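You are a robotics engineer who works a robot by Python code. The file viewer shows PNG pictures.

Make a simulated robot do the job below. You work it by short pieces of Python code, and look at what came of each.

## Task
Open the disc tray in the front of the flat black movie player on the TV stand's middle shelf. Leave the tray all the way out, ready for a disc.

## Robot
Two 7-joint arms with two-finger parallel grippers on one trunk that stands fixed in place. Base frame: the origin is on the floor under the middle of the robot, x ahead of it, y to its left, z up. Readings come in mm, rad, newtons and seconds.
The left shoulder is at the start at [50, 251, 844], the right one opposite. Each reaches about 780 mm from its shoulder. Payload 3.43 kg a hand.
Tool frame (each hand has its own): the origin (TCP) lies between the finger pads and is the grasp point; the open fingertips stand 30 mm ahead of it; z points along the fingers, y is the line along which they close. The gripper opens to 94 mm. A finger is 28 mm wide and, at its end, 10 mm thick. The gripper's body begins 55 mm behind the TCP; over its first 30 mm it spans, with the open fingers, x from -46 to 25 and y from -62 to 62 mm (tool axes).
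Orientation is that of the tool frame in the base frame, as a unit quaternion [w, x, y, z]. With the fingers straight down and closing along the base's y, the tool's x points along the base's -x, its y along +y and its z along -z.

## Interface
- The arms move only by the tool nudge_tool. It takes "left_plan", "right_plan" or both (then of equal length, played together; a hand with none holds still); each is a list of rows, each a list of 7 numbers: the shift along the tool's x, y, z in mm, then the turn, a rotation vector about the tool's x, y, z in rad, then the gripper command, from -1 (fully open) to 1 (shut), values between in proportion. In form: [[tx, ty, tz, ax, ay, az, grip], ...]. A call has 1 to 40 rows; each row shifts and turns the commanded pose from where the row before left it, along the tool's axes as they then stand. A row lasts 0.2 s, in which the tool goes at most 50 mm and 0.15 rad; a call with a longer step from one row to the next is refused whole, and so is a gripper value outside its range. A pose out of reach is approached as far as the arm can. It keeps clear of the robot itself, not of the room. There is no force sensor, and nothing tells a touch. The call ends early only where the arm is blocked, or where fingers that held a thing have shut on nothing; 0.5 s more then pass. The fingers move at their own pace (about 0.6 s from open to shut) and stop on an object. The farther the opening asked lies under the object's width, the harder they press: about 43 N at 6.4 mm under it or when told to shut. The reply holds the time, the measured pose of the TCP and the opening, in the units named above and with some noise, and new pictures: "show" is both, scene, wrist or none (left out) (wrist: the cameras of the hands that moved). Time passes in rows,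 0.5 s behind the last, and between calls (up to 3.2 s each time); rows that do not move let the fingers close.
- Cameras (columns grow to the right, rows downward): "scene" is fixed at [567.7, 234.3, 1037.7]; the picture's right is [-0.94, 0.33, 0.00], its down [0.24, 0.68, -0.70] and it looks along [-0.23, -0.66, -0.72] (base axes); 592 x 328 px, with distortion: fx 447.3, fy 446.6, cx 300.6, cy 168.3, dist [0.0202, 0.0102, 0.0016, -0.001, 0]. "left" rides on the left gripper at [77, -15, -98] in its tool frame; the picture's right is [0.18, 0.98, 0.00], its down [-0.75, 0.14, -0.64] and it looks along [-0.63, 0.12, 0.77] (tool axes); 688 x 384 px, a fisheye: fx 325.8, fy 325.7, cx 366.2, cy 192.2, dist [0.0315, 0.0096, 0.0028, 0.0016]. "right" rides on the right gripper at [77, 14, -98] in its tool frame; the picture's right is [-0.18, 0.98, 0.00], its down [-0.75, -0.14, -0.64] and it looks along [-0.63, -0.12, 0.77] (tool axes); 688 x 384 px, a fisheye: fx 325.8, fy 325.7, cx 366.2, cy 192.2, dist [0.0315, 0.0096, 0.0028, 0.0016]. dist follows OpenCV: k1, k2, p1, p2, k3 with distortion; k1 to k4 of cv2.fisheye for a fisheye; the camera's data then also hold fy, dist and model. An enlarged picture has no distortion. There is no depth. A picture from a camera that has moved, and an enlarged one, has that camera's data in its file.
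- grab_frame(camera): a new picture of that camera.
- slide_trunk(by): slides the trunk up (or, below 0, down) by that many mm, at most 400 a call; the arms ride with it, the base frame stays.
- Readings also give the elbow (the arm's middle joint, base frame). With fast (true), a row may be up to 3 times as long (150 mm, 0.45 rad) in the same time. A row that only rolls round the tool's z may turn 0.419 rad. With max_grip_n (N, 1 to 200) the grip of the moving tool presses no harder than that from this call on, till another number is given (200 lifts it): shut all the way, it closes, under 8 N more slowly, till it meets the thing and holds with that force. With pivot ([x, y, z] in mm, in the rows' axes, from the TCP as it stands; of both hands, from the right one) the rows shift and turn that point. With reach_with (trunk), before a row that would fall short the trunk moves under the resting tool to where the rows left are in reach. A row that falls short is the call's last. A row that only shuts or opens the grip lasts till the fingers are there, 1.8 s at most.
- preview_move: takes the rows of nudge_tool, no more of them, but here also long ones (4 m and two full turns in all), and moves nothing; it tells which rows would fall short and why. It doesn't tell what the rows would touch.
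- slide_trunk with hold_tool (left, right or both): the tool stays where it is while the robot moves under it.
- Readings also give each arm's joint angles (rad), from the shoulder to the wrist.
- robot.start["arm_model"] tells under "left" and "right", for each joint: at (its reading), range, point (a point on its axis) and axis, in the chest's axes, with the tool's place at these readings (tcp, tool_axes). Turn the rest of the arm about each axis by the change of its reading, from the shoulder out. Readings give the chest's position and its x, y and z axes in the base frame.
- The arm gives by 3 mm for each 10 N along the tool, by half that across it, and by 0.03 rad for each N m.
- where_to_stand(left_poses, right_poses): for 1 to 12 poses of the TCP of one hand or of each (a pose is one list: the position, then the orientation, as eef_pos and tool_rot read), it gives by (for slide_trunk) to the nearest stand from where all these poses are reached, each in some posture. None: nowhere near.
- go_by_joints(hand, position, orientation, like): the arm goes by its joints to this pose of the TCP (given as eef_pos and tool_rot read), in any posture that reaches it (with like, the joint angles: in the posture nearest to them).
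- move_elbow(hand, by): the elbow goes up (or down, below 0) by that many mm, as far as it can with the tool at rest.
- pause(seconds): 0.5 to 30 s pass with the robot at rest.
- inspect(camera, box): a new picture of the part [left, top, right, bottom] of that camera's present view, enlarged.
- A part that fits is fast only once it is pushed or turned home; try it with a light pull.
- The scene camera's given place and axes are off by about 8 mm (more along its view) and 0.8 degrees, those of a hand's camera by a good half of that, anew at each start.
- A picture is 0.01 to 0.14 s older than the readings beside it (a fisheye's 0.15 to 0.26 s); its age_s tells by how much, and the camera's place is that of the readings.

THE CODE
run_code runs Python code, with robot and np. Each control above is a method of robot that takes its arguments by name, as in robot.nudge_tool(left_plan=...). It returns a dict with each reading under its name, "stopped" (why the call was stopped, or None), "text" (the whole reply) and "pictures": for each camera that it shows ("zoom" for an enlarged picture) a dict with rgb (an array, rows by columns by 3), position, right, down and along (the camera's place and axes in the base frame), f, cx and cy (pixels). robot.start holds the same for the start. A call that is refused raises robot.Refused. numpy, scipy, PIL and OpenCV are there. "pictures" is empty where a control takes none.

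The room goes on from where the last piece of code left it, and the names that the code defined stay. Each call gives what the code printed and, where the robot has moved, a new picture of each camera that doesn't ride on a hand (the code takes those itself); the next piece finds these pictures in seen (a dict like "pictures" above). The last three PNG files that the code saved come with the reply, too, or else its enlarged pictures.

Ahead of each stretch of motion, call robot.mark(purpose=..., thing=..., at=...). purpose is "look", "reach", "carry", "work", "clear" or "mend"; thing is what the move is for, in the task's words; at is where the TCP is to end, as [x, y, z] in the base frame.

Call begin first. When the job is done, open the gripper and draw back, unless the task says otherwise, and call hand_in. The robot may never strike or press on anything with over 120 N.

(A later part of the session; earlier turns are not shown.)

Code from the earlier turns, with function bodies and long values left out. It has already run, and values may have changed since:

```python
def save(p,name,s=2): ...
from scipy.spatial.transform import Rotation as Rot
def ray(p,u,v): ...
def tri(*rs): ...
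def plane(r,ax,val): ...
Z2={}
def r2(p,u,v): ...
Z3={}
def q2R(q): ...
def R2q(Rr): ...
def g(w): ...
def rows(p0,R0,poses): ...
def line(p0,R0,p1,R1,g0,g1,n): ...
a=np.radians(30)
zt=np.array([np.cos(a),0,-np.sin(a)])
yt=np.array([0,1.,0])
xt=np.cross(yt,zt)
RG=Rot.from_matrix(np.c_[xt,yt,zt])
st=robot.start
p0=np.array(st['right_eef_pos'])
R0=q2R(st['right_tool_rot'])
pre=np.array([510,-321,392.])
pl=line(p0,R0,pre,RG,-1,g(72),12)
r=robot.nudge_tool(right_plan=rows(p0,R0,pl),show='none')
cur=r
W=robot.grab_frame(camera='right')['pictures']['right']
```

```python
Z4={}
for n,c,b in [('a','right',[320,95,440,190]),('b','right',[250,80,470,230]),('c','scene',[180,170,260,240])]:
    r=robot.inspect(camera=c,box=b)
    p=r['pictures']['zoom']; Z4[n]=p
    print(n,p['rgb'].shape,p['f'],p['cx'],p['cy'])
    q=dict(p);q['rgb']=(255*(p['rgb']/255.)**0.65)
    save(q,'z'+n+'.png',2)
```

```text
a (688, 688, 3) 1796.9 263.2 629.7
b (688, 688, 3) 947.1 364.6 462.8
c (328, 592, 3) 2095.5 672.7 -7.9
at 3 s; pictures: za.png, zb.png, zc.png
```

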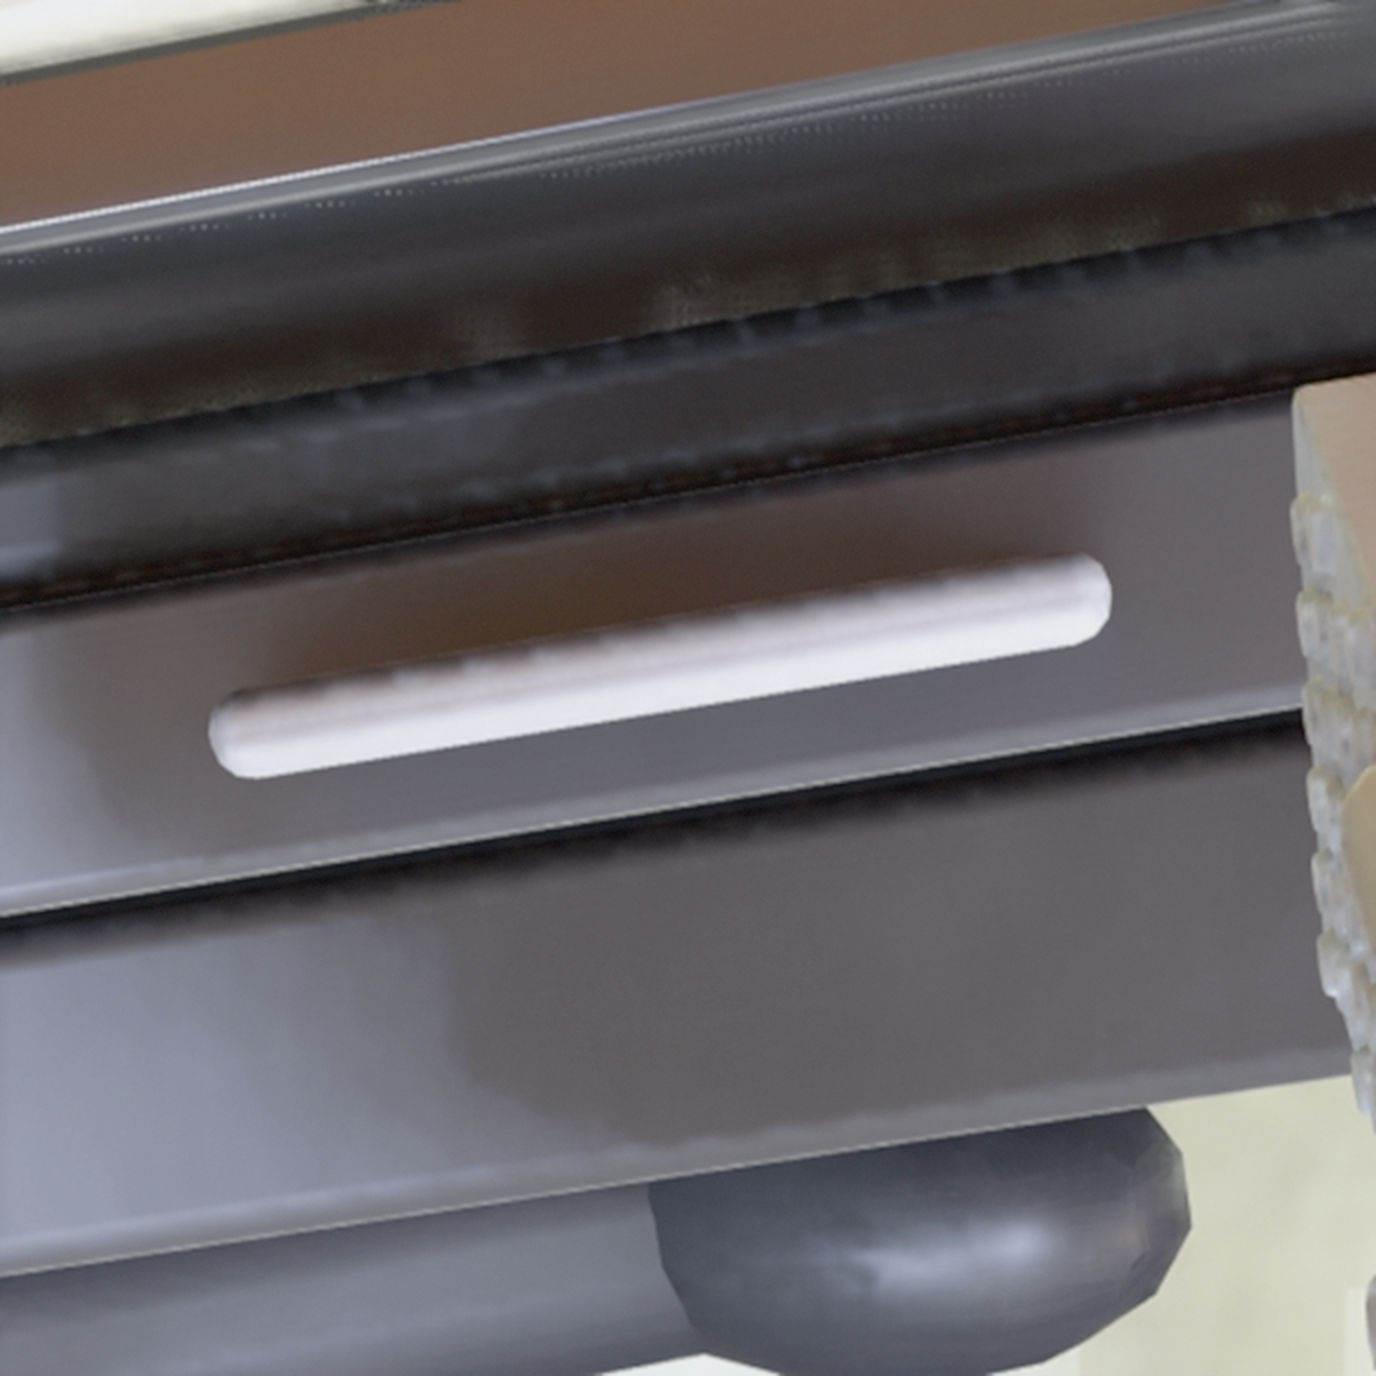

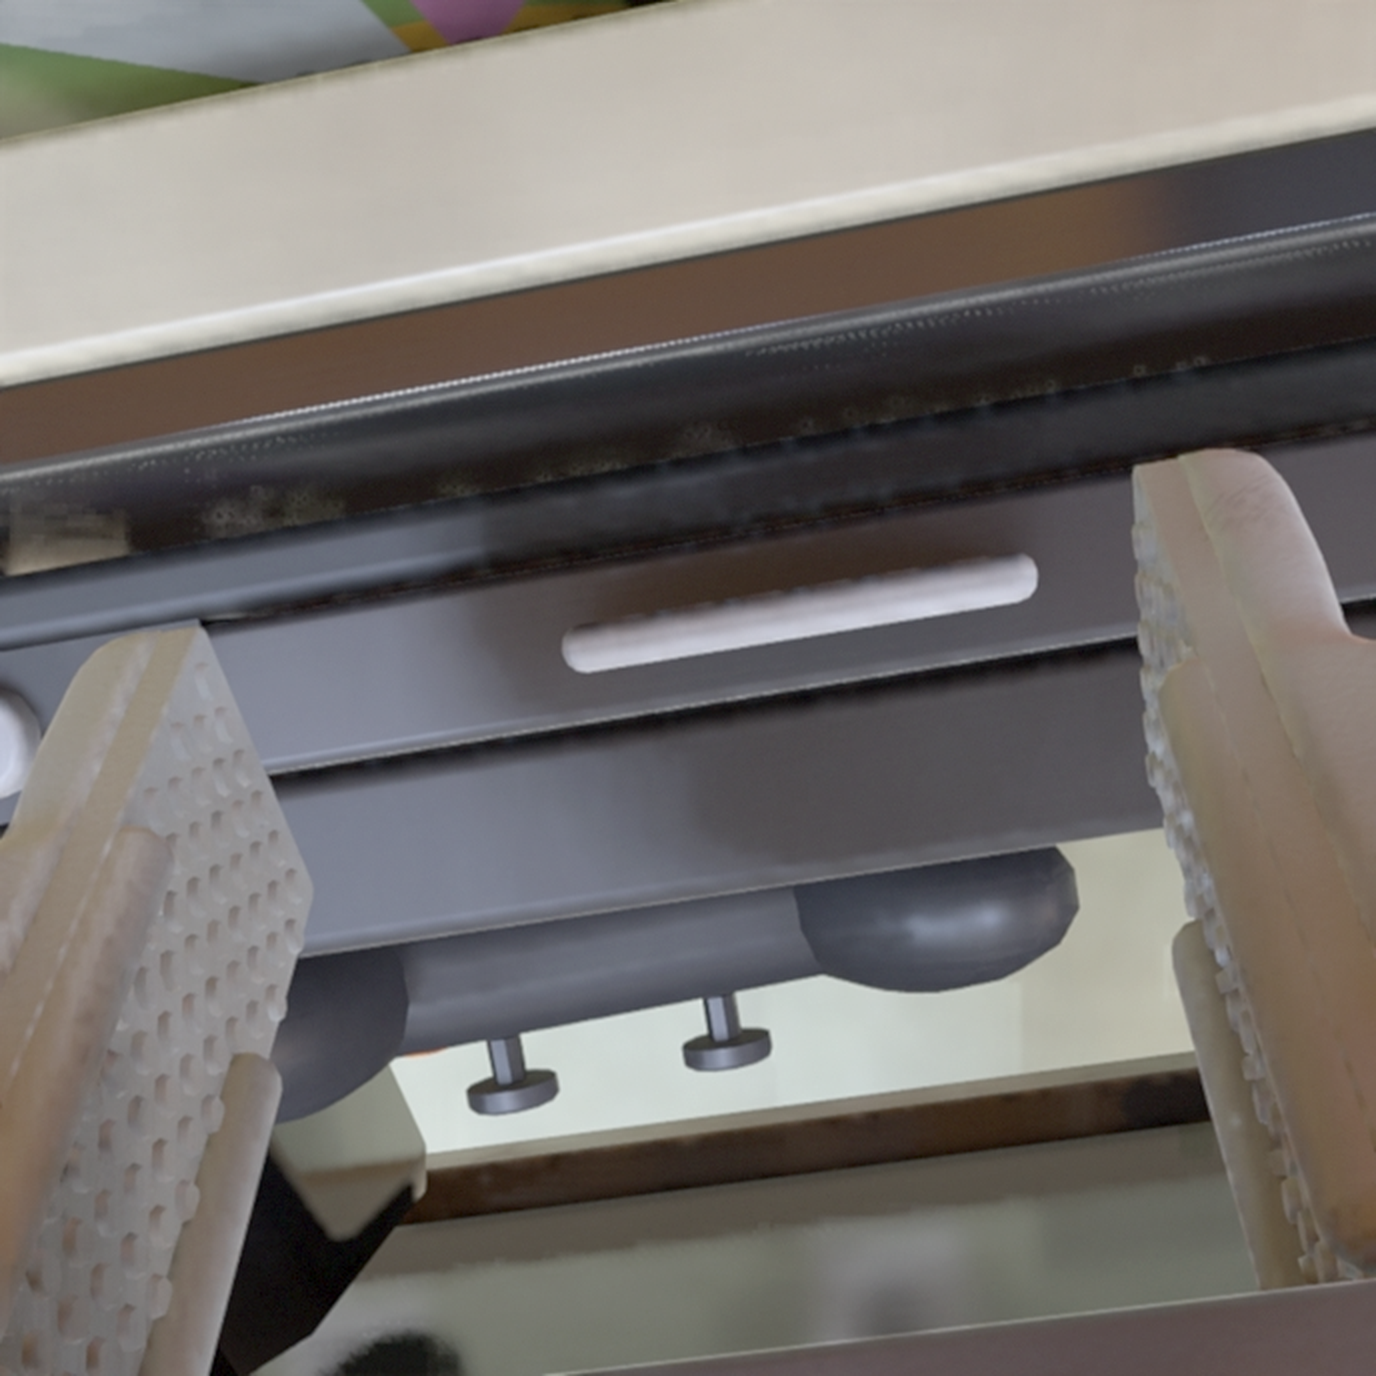

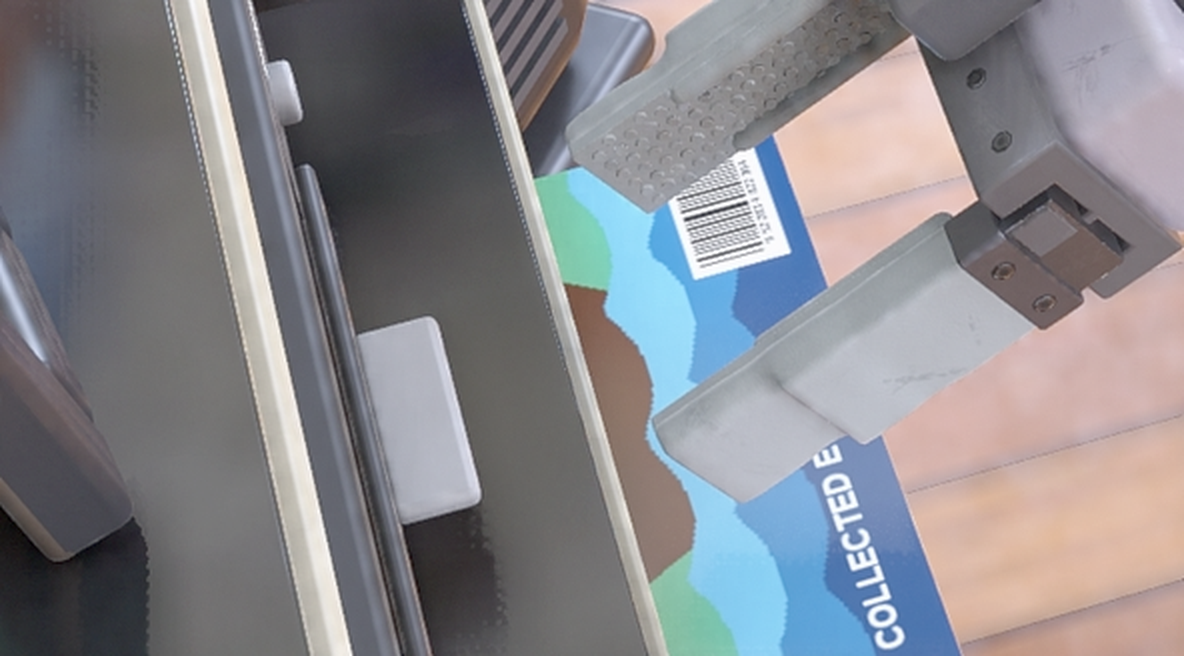

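```python
pc=np.array(cur['right_eef_pos']);Rc=q2R(cur['right_tool_rot']);w=cur['right_width']
F={n:pc+Rc.apply(v) for n,v in {'R_low':[14,-w/2,30],'R_up':[-14,-w/2,30],'L_low':[14,w/2,30],'L_up':[-14,w/2,30]}.items()}
for n in F: print(n,F[n].round(1))
print('hand cam',plane(r2(Z4['b'],203,622),0,F['R_low'][0]),plane(r2(Z4['b'],316,888),0,F['R_up'][0]),plane(r2(Z4['b'],1132,466),0,F['L_low'][0]))
print('scene',plane(r2(Z4['c'],570,155),2,F['R_up'][2]),plane(r2(Z4['c'],650,215),2,F['R_low'][2]),plane(r2(Z4['c'],650,420),2,F['L_up'][2]))
print('tab corner',tri(r2(Z4['a'],208,738),ray(Z2['right'],241,335)))
for x in (572,576): print('tab ends',plane(r2(Z4['a'],208,738),0,x),plane(r2(Z4['a'],1112,595),0,x))
print('tray edges',plane(r2(Z4['a'],660,500),0,590),plane(r2(Z4['a'],680,808),0,590),'shelf top',plane(r2(Z4['a'],600,122),0,548))
for z in (375,378):
  print('scene tab',[plane(r2(Z4['c'],*q),2,z) for q in [(357,335),(436,315),(482,497),(402,524),(310,165),(428,650)]])
```

```text
R_low [ 529.8 -357.7  363. ]
R_up [ 543.7 -357.7  387.4]
L_low [ 529.4 -285.6  363.3]
L_up [ 543.3 -285.6  387.6]
hand cam [ 529.8 -362.3  366.5] [ 543.7 -362.4  389.7] [ 529.4 -291.7  366.6]
scene [ 526.3 -367.4  387.4] [ 512.3 -367.3  363. ] [ 526.2 -293.2  387.6]
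tab corner (array([ 578.3, -345.1,  373.3]), [1.1, 1.1])
tab ends [ 572.  -342.9  373.6] [ 572.  -296.3  373.8]
tab ends [ 576.  -343.6  373.6] [ 576.  -296.1  373.9]
tray edges [ 590.  -318.8  365. ] [ 590.  -320.3  381.9] shelf top [ 548.  -317.   350.1]
scene tab [array([ 576.8, -344.8,  375. ]), array([ 560.6, -344.7,  375. ]), array([ 560.9, -295.6,  375. ]), array([ 577. , -294.3,  375. ]), array([ 577.9, -394.3,  375. ]), array([ 577.8, -263. ,  375. ])]
scene tab [array([ 576.8, -342.2,  378. ]), array([ 560.7, -342.1,  378. ]), array([ 561. , -293.2,  378. ]), array([ 577. , -291.9,  378. ]), array([ 577.9, -391.5,  378. ]), array([ 577.8, -260.8,  378. ])]
at 3 s; pictures: none, as the robot has not moved
```

```python
gp=np.array([558.3,-313.8,381.5])
robot.mark(purpose='reach',thing='disc tray',at=gp.tolist())
r=robot.nudge_tool(right_plan=rows(pc,Rc,line(pc,Rc,gp,Rc,g(72),g(66),6)),show='none');print(r['text']);cur=r
Z5={}
for n,c,b in [('b','right',[250,80,470,230]),('c','scene',[170,175,250,245])]:
    p=robot.inspect(camera=c,box=b)['pictures']['zoom']; Z5[n]=p
    q=dict(p);q['rgb']=(255*(p['rgb']/255.)**0.65)
    save(q,'z'+n+'.png',2)
```

```text
time: 4.7
left_eef_pos: [277.9, -27.9, 542.8]
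left_tool_rot: [0.0, 0.0, 1.0, -0.001]
left_width: 93.8
left_joint angles: [0.709, 0.017, -1.232, 1.881, 0.752, -2.011, 1.511]
left_elbow: [247.5, 237.8, 619.9]
right_eef_pos: [558.4, -311.8, 380.2]
right_tool_rot: [0.5, 0.002, 0.866, 0.0]
right_width: 65.1
right_joint angles: [0.225, 0.414, -0.44, 1.185, -0.22, -0.295, 0.805]
right_elbow: [127.8, -362.0, 577.2]
right joints allow a turn about the tool's z of: [1.92, -5.76]
trunk travel left (down, up): [-60.0, 372.0]
chest position: [0.0, -0.3, 844.1]
chest axes: [[1.0, 0.0, 0.0], [0.0, 1.0, 0.0], [0.0, 0.0, 1.0]]
at 5 s; pictures: scene, zb.png, zc.png
```

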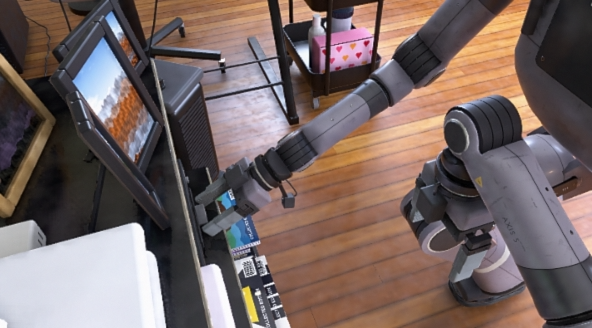

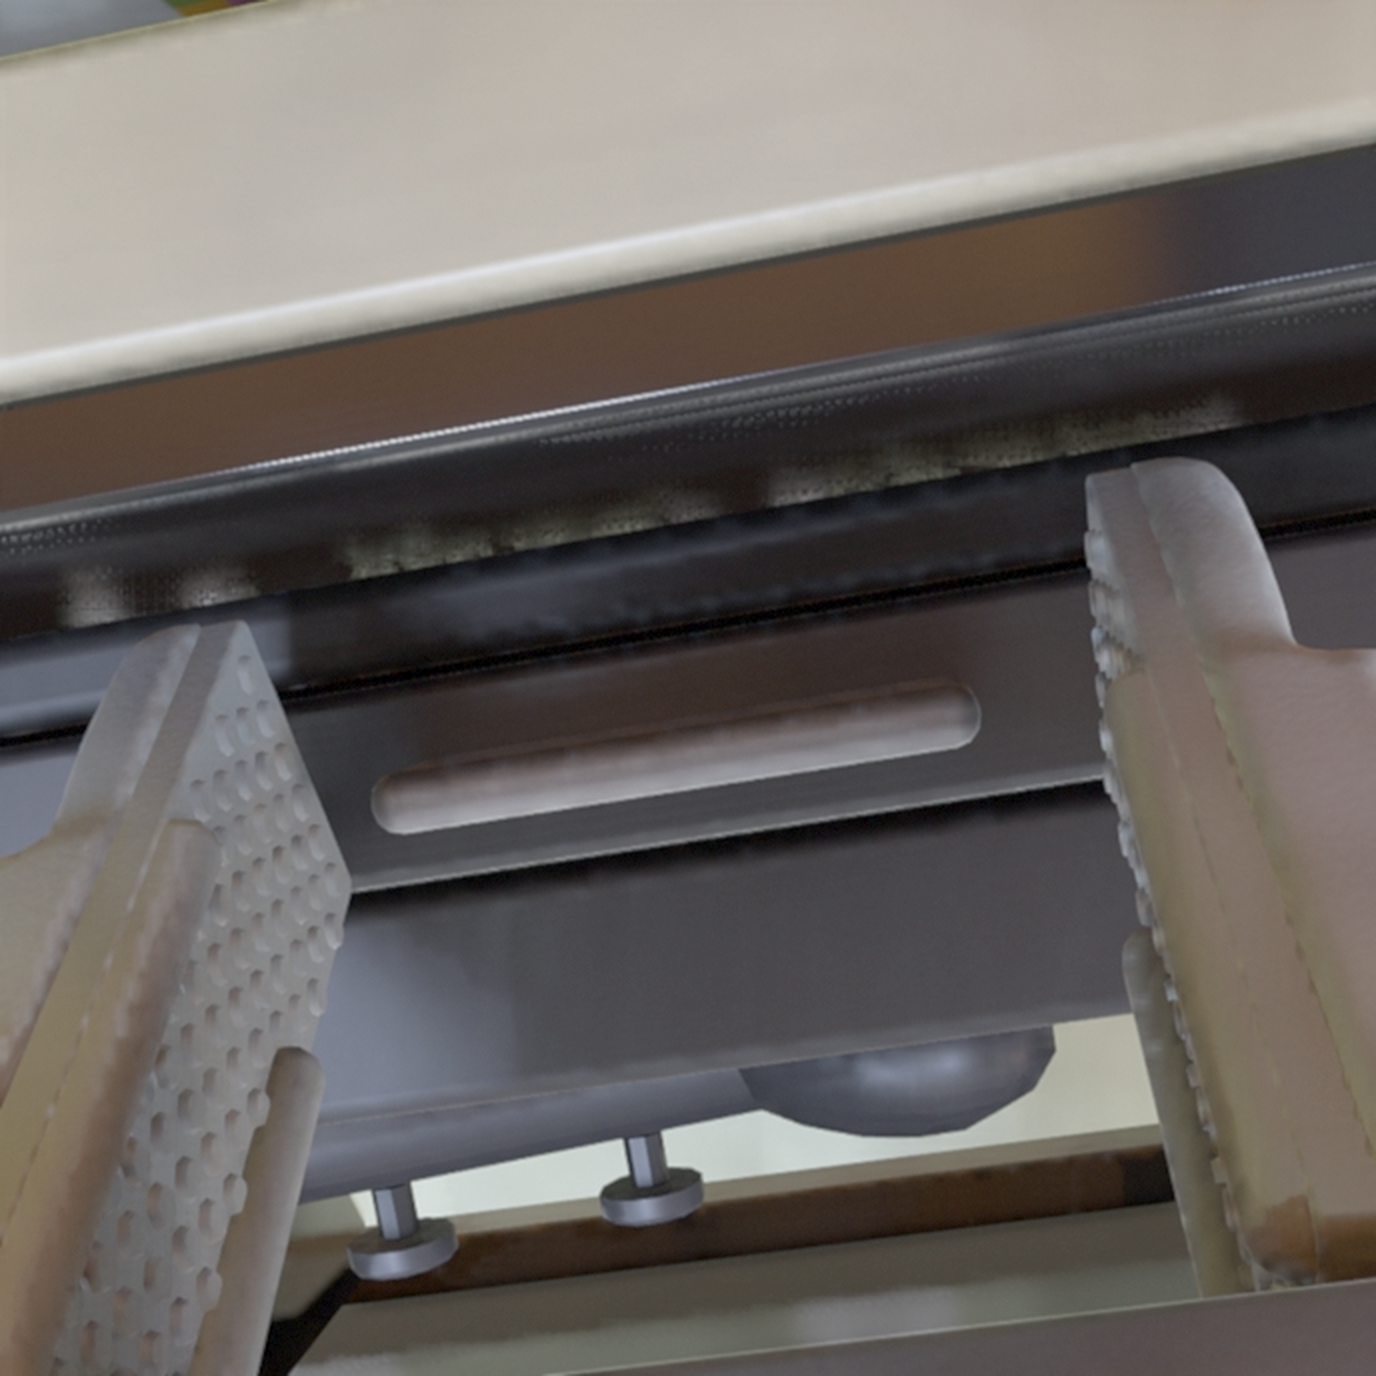

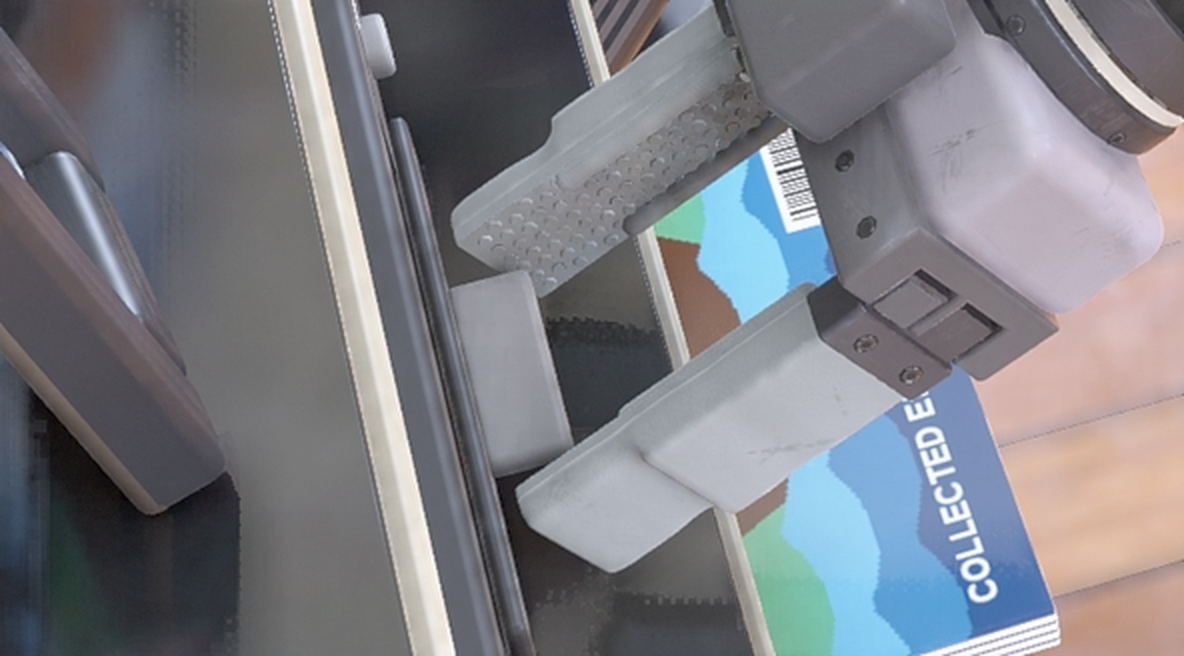

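```python
pc=np.array(cur['right_eef_pos']);Rc=q2R(cur['right_tool_rot'])
REF=robot.inspect(camera='scene',box=[160,140,330,270])['pictures']['zoom']
REF2=robot.inspect(camera='scene',box=[160,150,215,205])['pictures']['zoom']
gp=pc+[0.3,-1.4,0]
robot.mark(purpose='reach',thing='disc tray',at=gp.tolist())
r=robot.nudge_tool(right_plan=rows(pc,Rc,[(gp,Rc,g(58)),(gp,Rc,1)]),max_grip_n=20,show='none');print(r['right_eef_pos'],r['right_tool_rot'],r['right_width'],r['stopped']);cur=r
if 44<r['right_width']<54:
    pg=np.array(r['right_eef_pos']);Rc=q2R(r['right_tool_rot'])
    e=pg+[-90,0,0]
    robot.mark(purpose='work',thing='disc tray',at=e.tolist())
    r=robot.nudge_tool(right_plan=rows(pg,Rc,line(pg,Rc,e,Rc,1,1,12)),show='none');print(r['text']);cur=r
W=robot.grab_frame(camera='right')['pictures']['right'];save(W,'right.png')
A=robot.inspect(camera='scene',box=[160,140,330,270])['pictures']['zoom'];save(A,'za.png')
```

```text
[557.7, -315.3, 382.4] [0.5, 0.001, 0.866, 0.0] 49.5 None
time: 8.9
left_eef_pos: [278.1, -28.0, 542.7]
left_tool_rot: [0.0, 0.0, 1.0, -0.001]
left_width: 93.8
left_joint angles: [0.709, 0.017, -1.232, 1.881, 0.752, -2.011, 1.513]
left_elbow: [247.9, 235.4, 623.5]
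right_eef_pos: [469.0, -315.3, 382.1]
right_tool_rot: [0.497, 0.001, 0.867, 0.001]
right_width: 49.3
right_joint angles: [-0.101, 0.471, -0.323, 1.525, -0.326, -0.353, 0.866]
right_elbow: [41.3, -379.7, 578.1]
right joints allow a turn about the tool's z of: [1.92, -5.585]
trunk travel left (down, up): [-60.0, 372.0]
chest position: [0.3, -0.5, 843.8]
chest axes: [[1.0, 0.0, -0.0006], [0.0, 1.0, 0.0004], [0.0006, -0.0004, 1.0]]
at 9 s; pictures: scene, right.png, za.png
```

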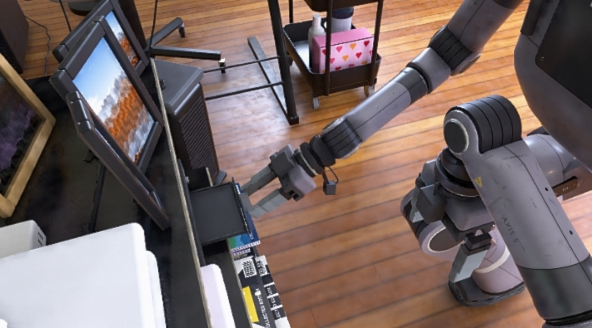

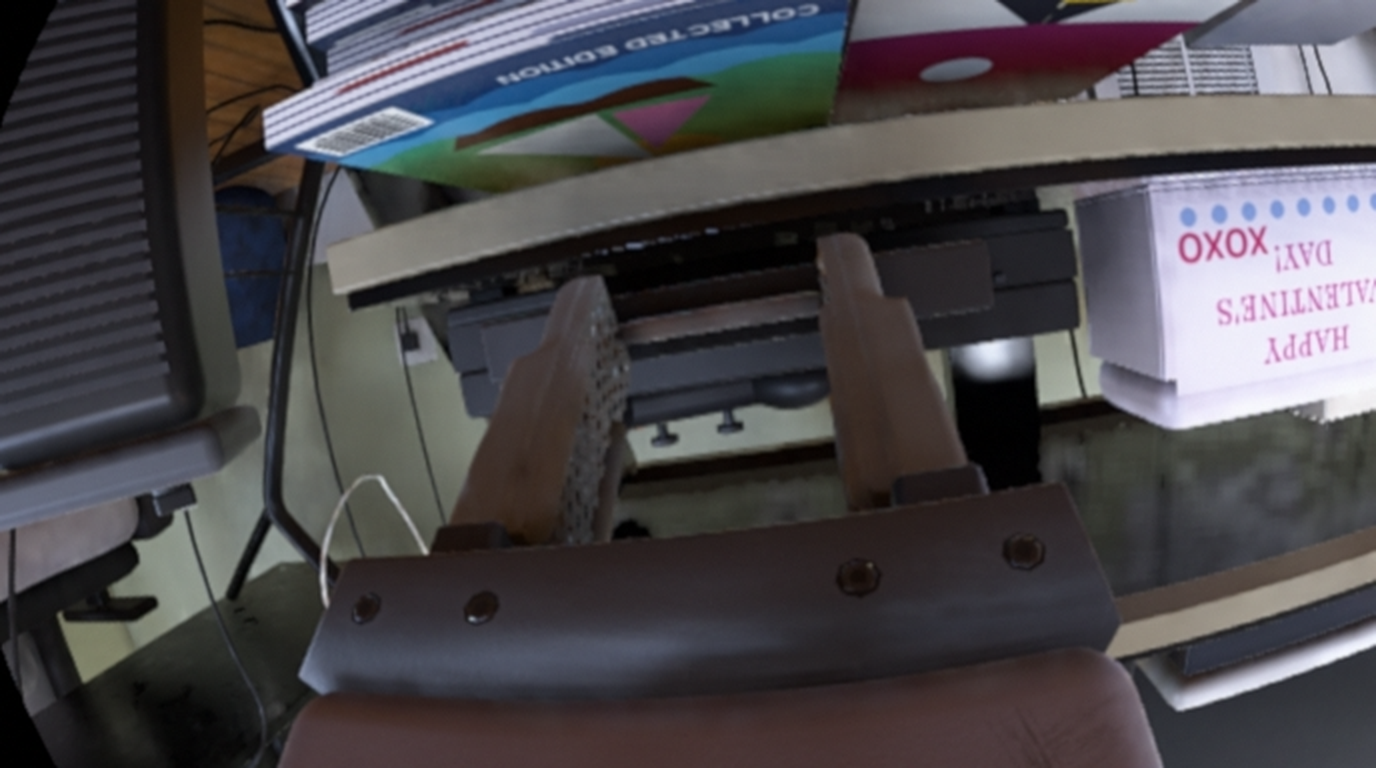

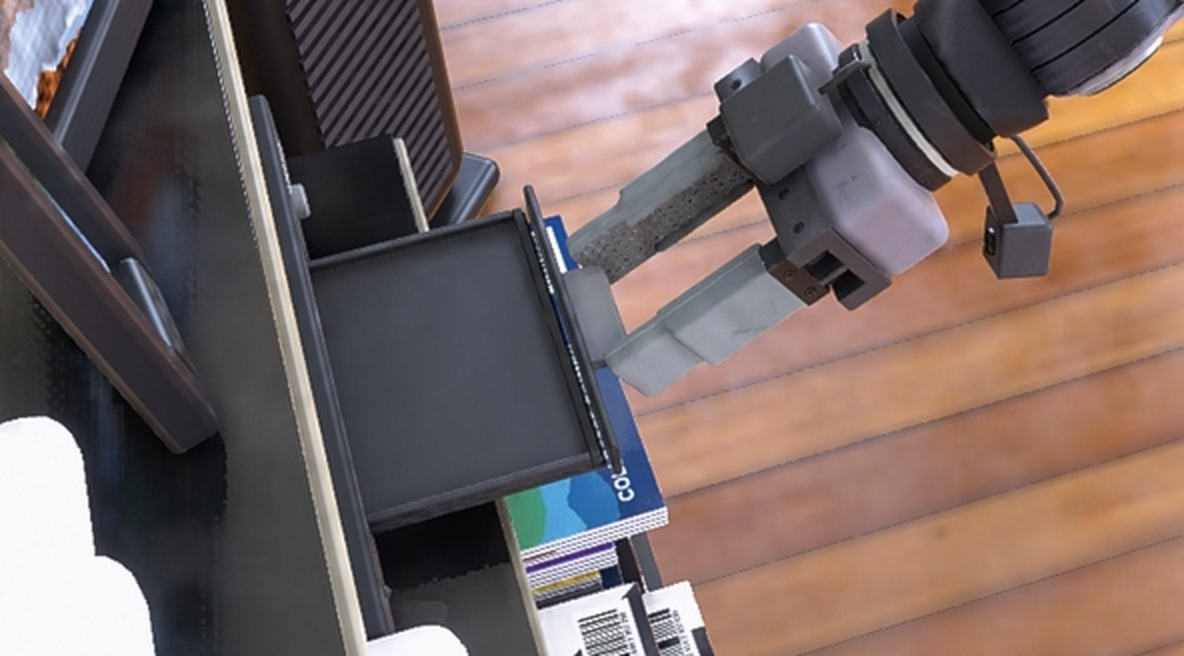

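```python
def chk(box):
    B=robot.inspect(camera='scene',box=[160,150,215,205])['pictures']['zoom']
    im=np.vstack([REF2['rgb'],B['rgb']]);save({'rgb':255*(im/255.)**0.65},'zb.png',2)
    C=robot.inspect(camera='scene',box=box)['pictures']['zoom'];save({'rgb':255*(C['rgb']/255.)**0.65},'zc.png',2)
    return C
C=chk([215,175,285,235])
```

```text
at 9 s; pictures: zb.png, zc.png
```

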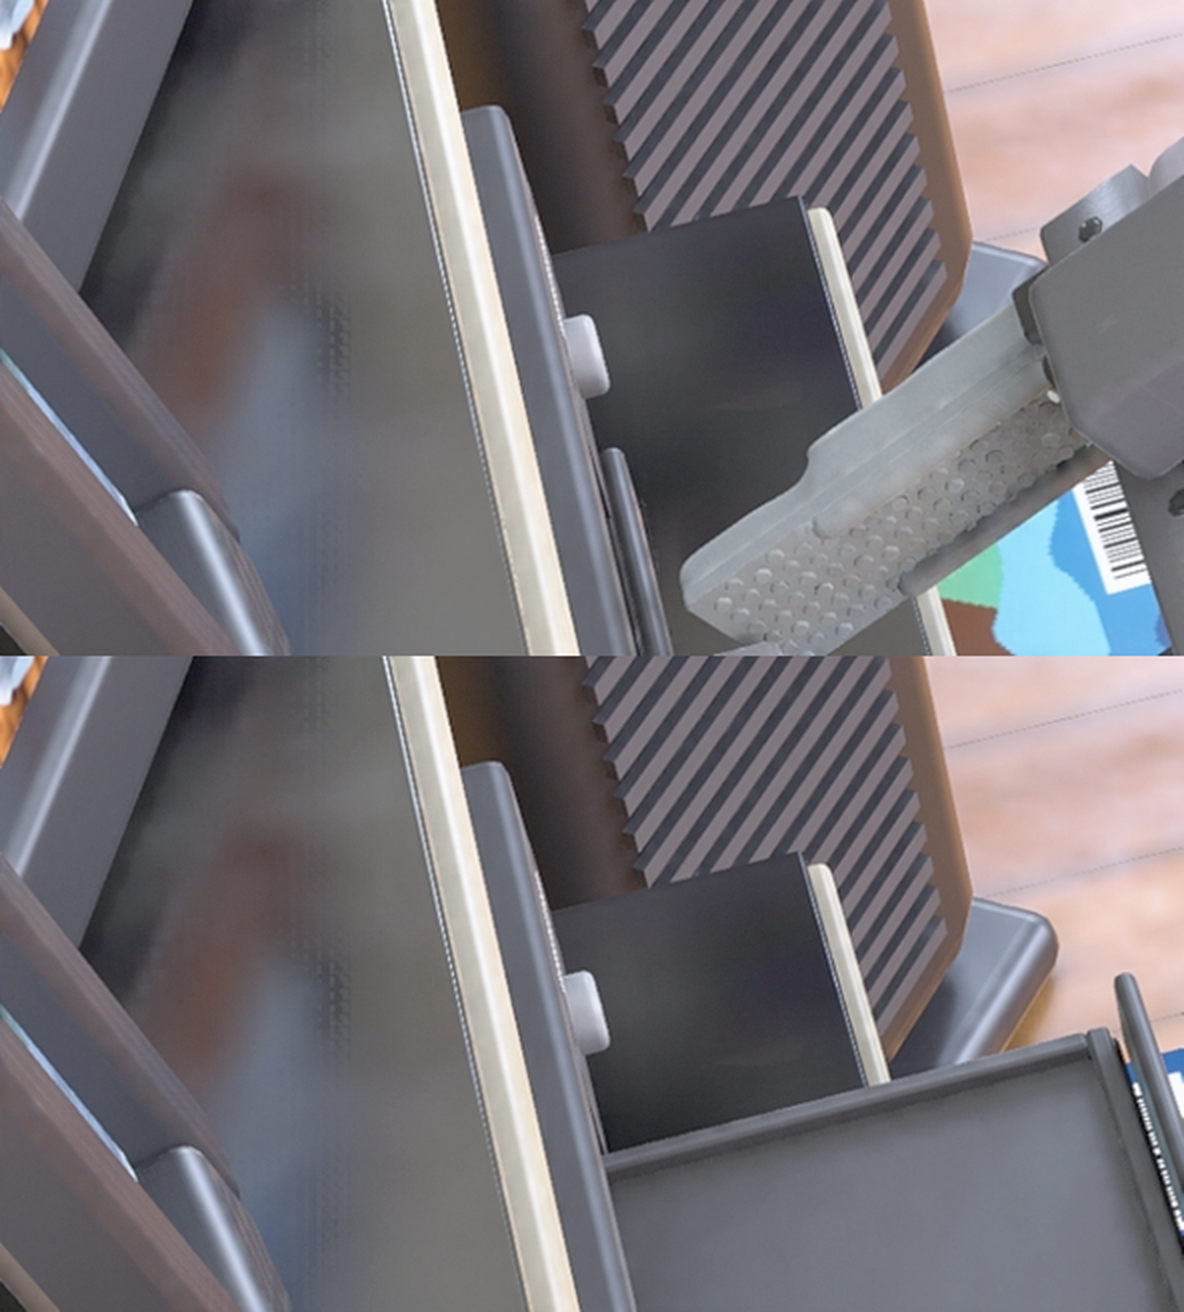

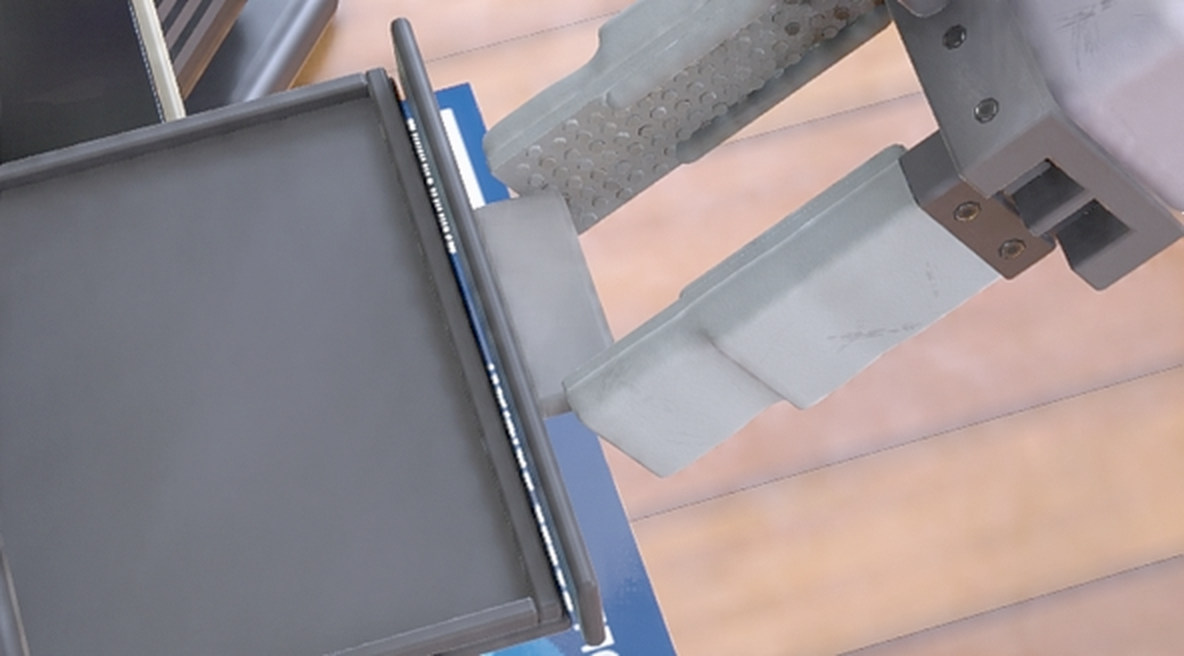

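```python
def pull(d,n):
    global cur
    p=np.array(cur['right_eef_pos']);e=p+[-d,0,0]
    robot.mark(purpose='work',thing='disc tray',at=e.tolist())
    cur=robot.nudge_tool(right_plan=rows(p,RG,line(p,RG,e,RG,1,1,n)),show='none')
    print('aim',e,cur['right_eef_pos'],cur['right_tool_rot'],cur['right_width'],cur['stopped'],cur['chest position'],cur['chest axes'])
pull(38,8)
C=chk([230,170,300,230])
A=robot.inspect(camera='scene',box=[160,140,330,270])['pictures']['zoom'];save(A,'za.png')
```

```text
aim [ 431.  -315.3  382.1] [428.6, -314.3, 381.3] [0.5, 0.002, 0.866, 0.0] 49.7 None [0.0, -0.3, 843.8] [[1.0, 0.0, -0.0001], [0.0, 1.0, 0.0], [0.0001, 0.0, 1.0]]
at 11 s; pictures: scene, zb.png, zc.png, za.png
```

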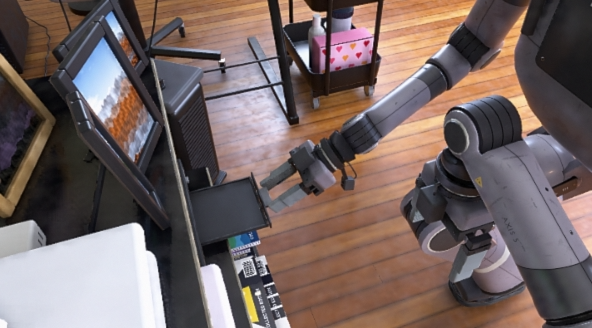

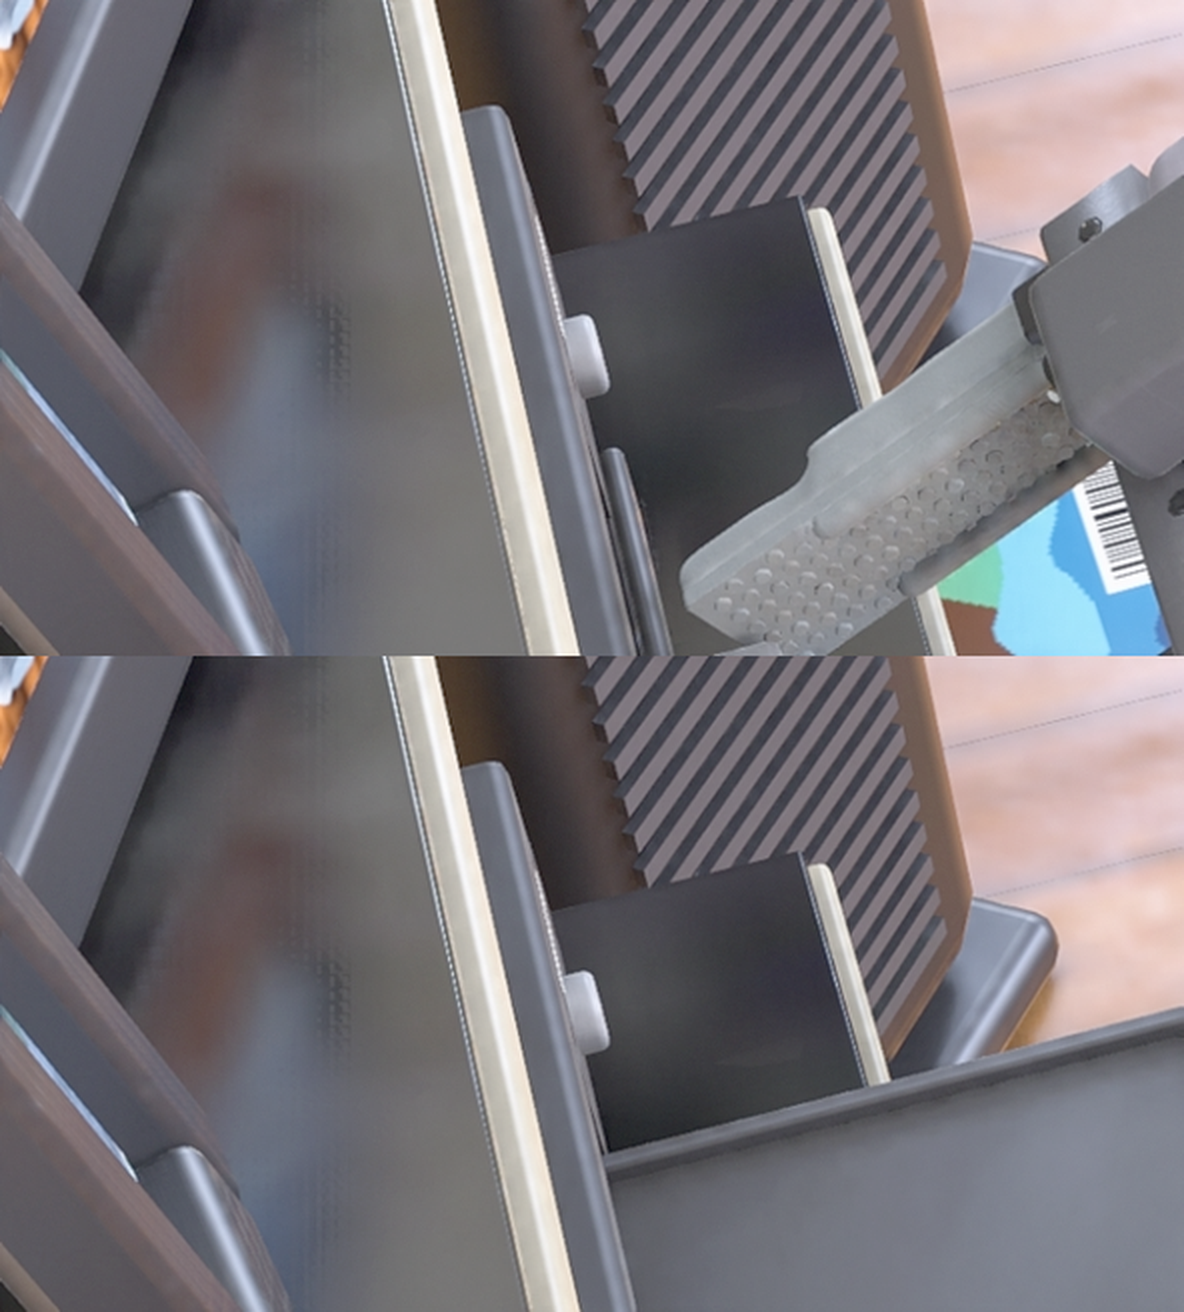

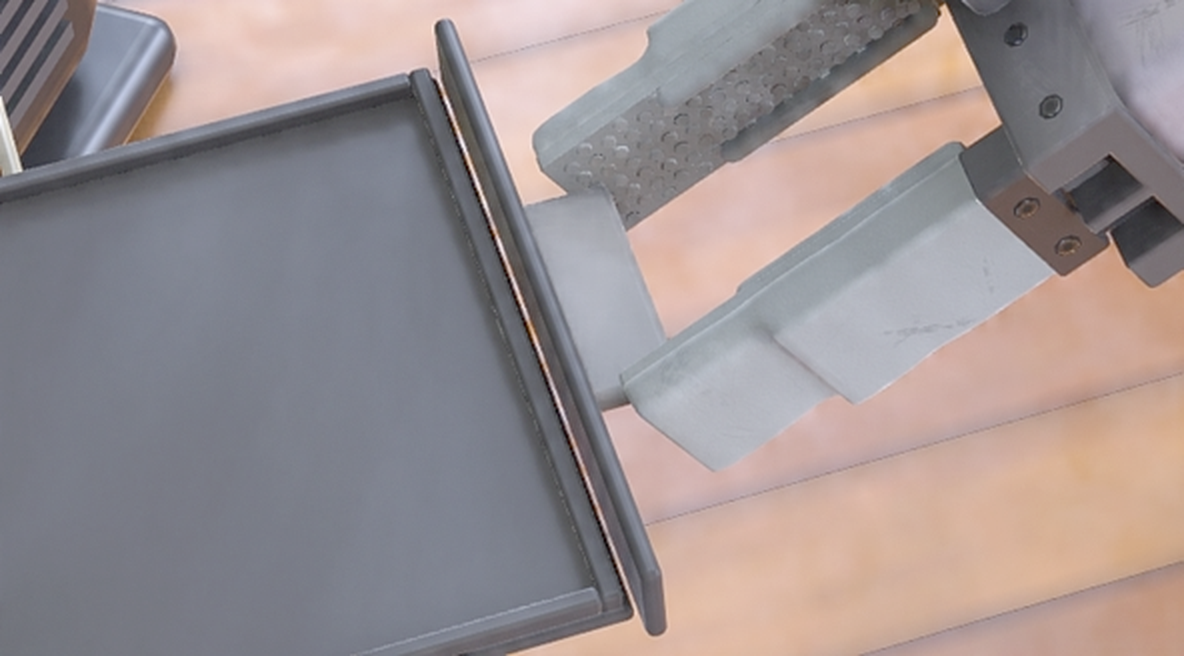

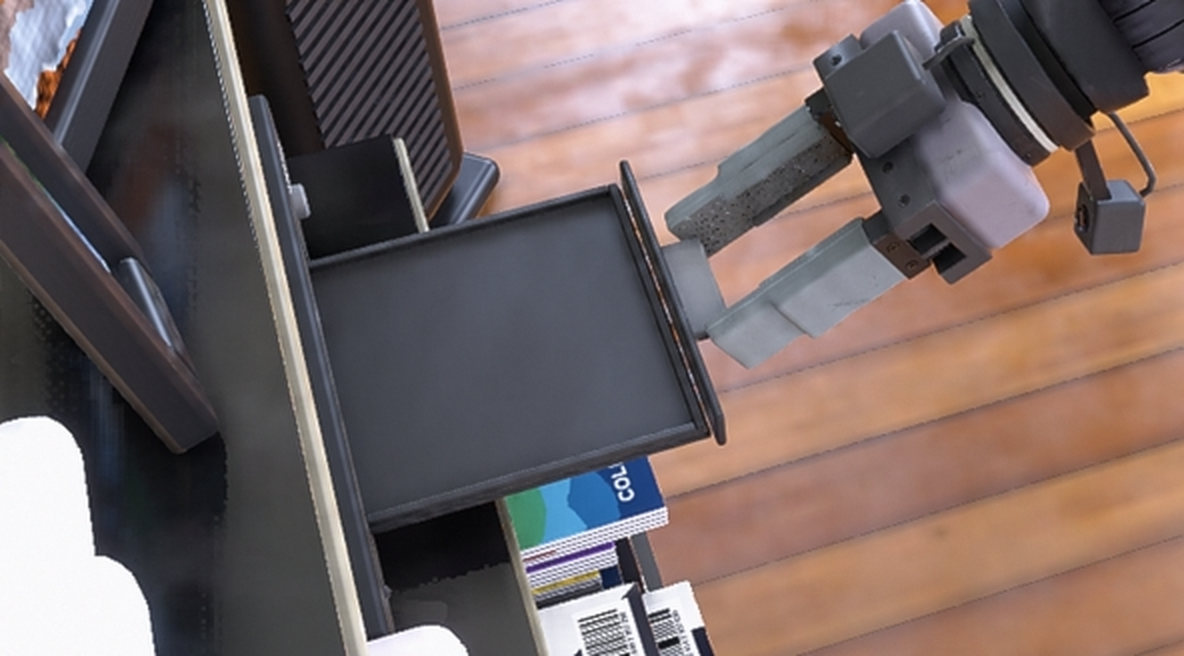

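```python
pull(16,5)
C=chk([230,170,300,230])
A=robot.inspect(camera='scene',box=[160,140,330,270])['pictures']['zoom'];save(A,'za.png')
```

```text
aim [ 412.6 -314.3  381.3] [420.7, -315.7, 382.5] [0.502, 0.001, 0.865, -0.001] 49.7 None [0.3, -0.4, 843.8] [[1.0, 0.0, -0.0005], [0.0, 1.0, 0.0002], [0.0005, -0.0002, 1.0]]
at 12 s; pictures: scene, zb.png, zc.png, za.png
```

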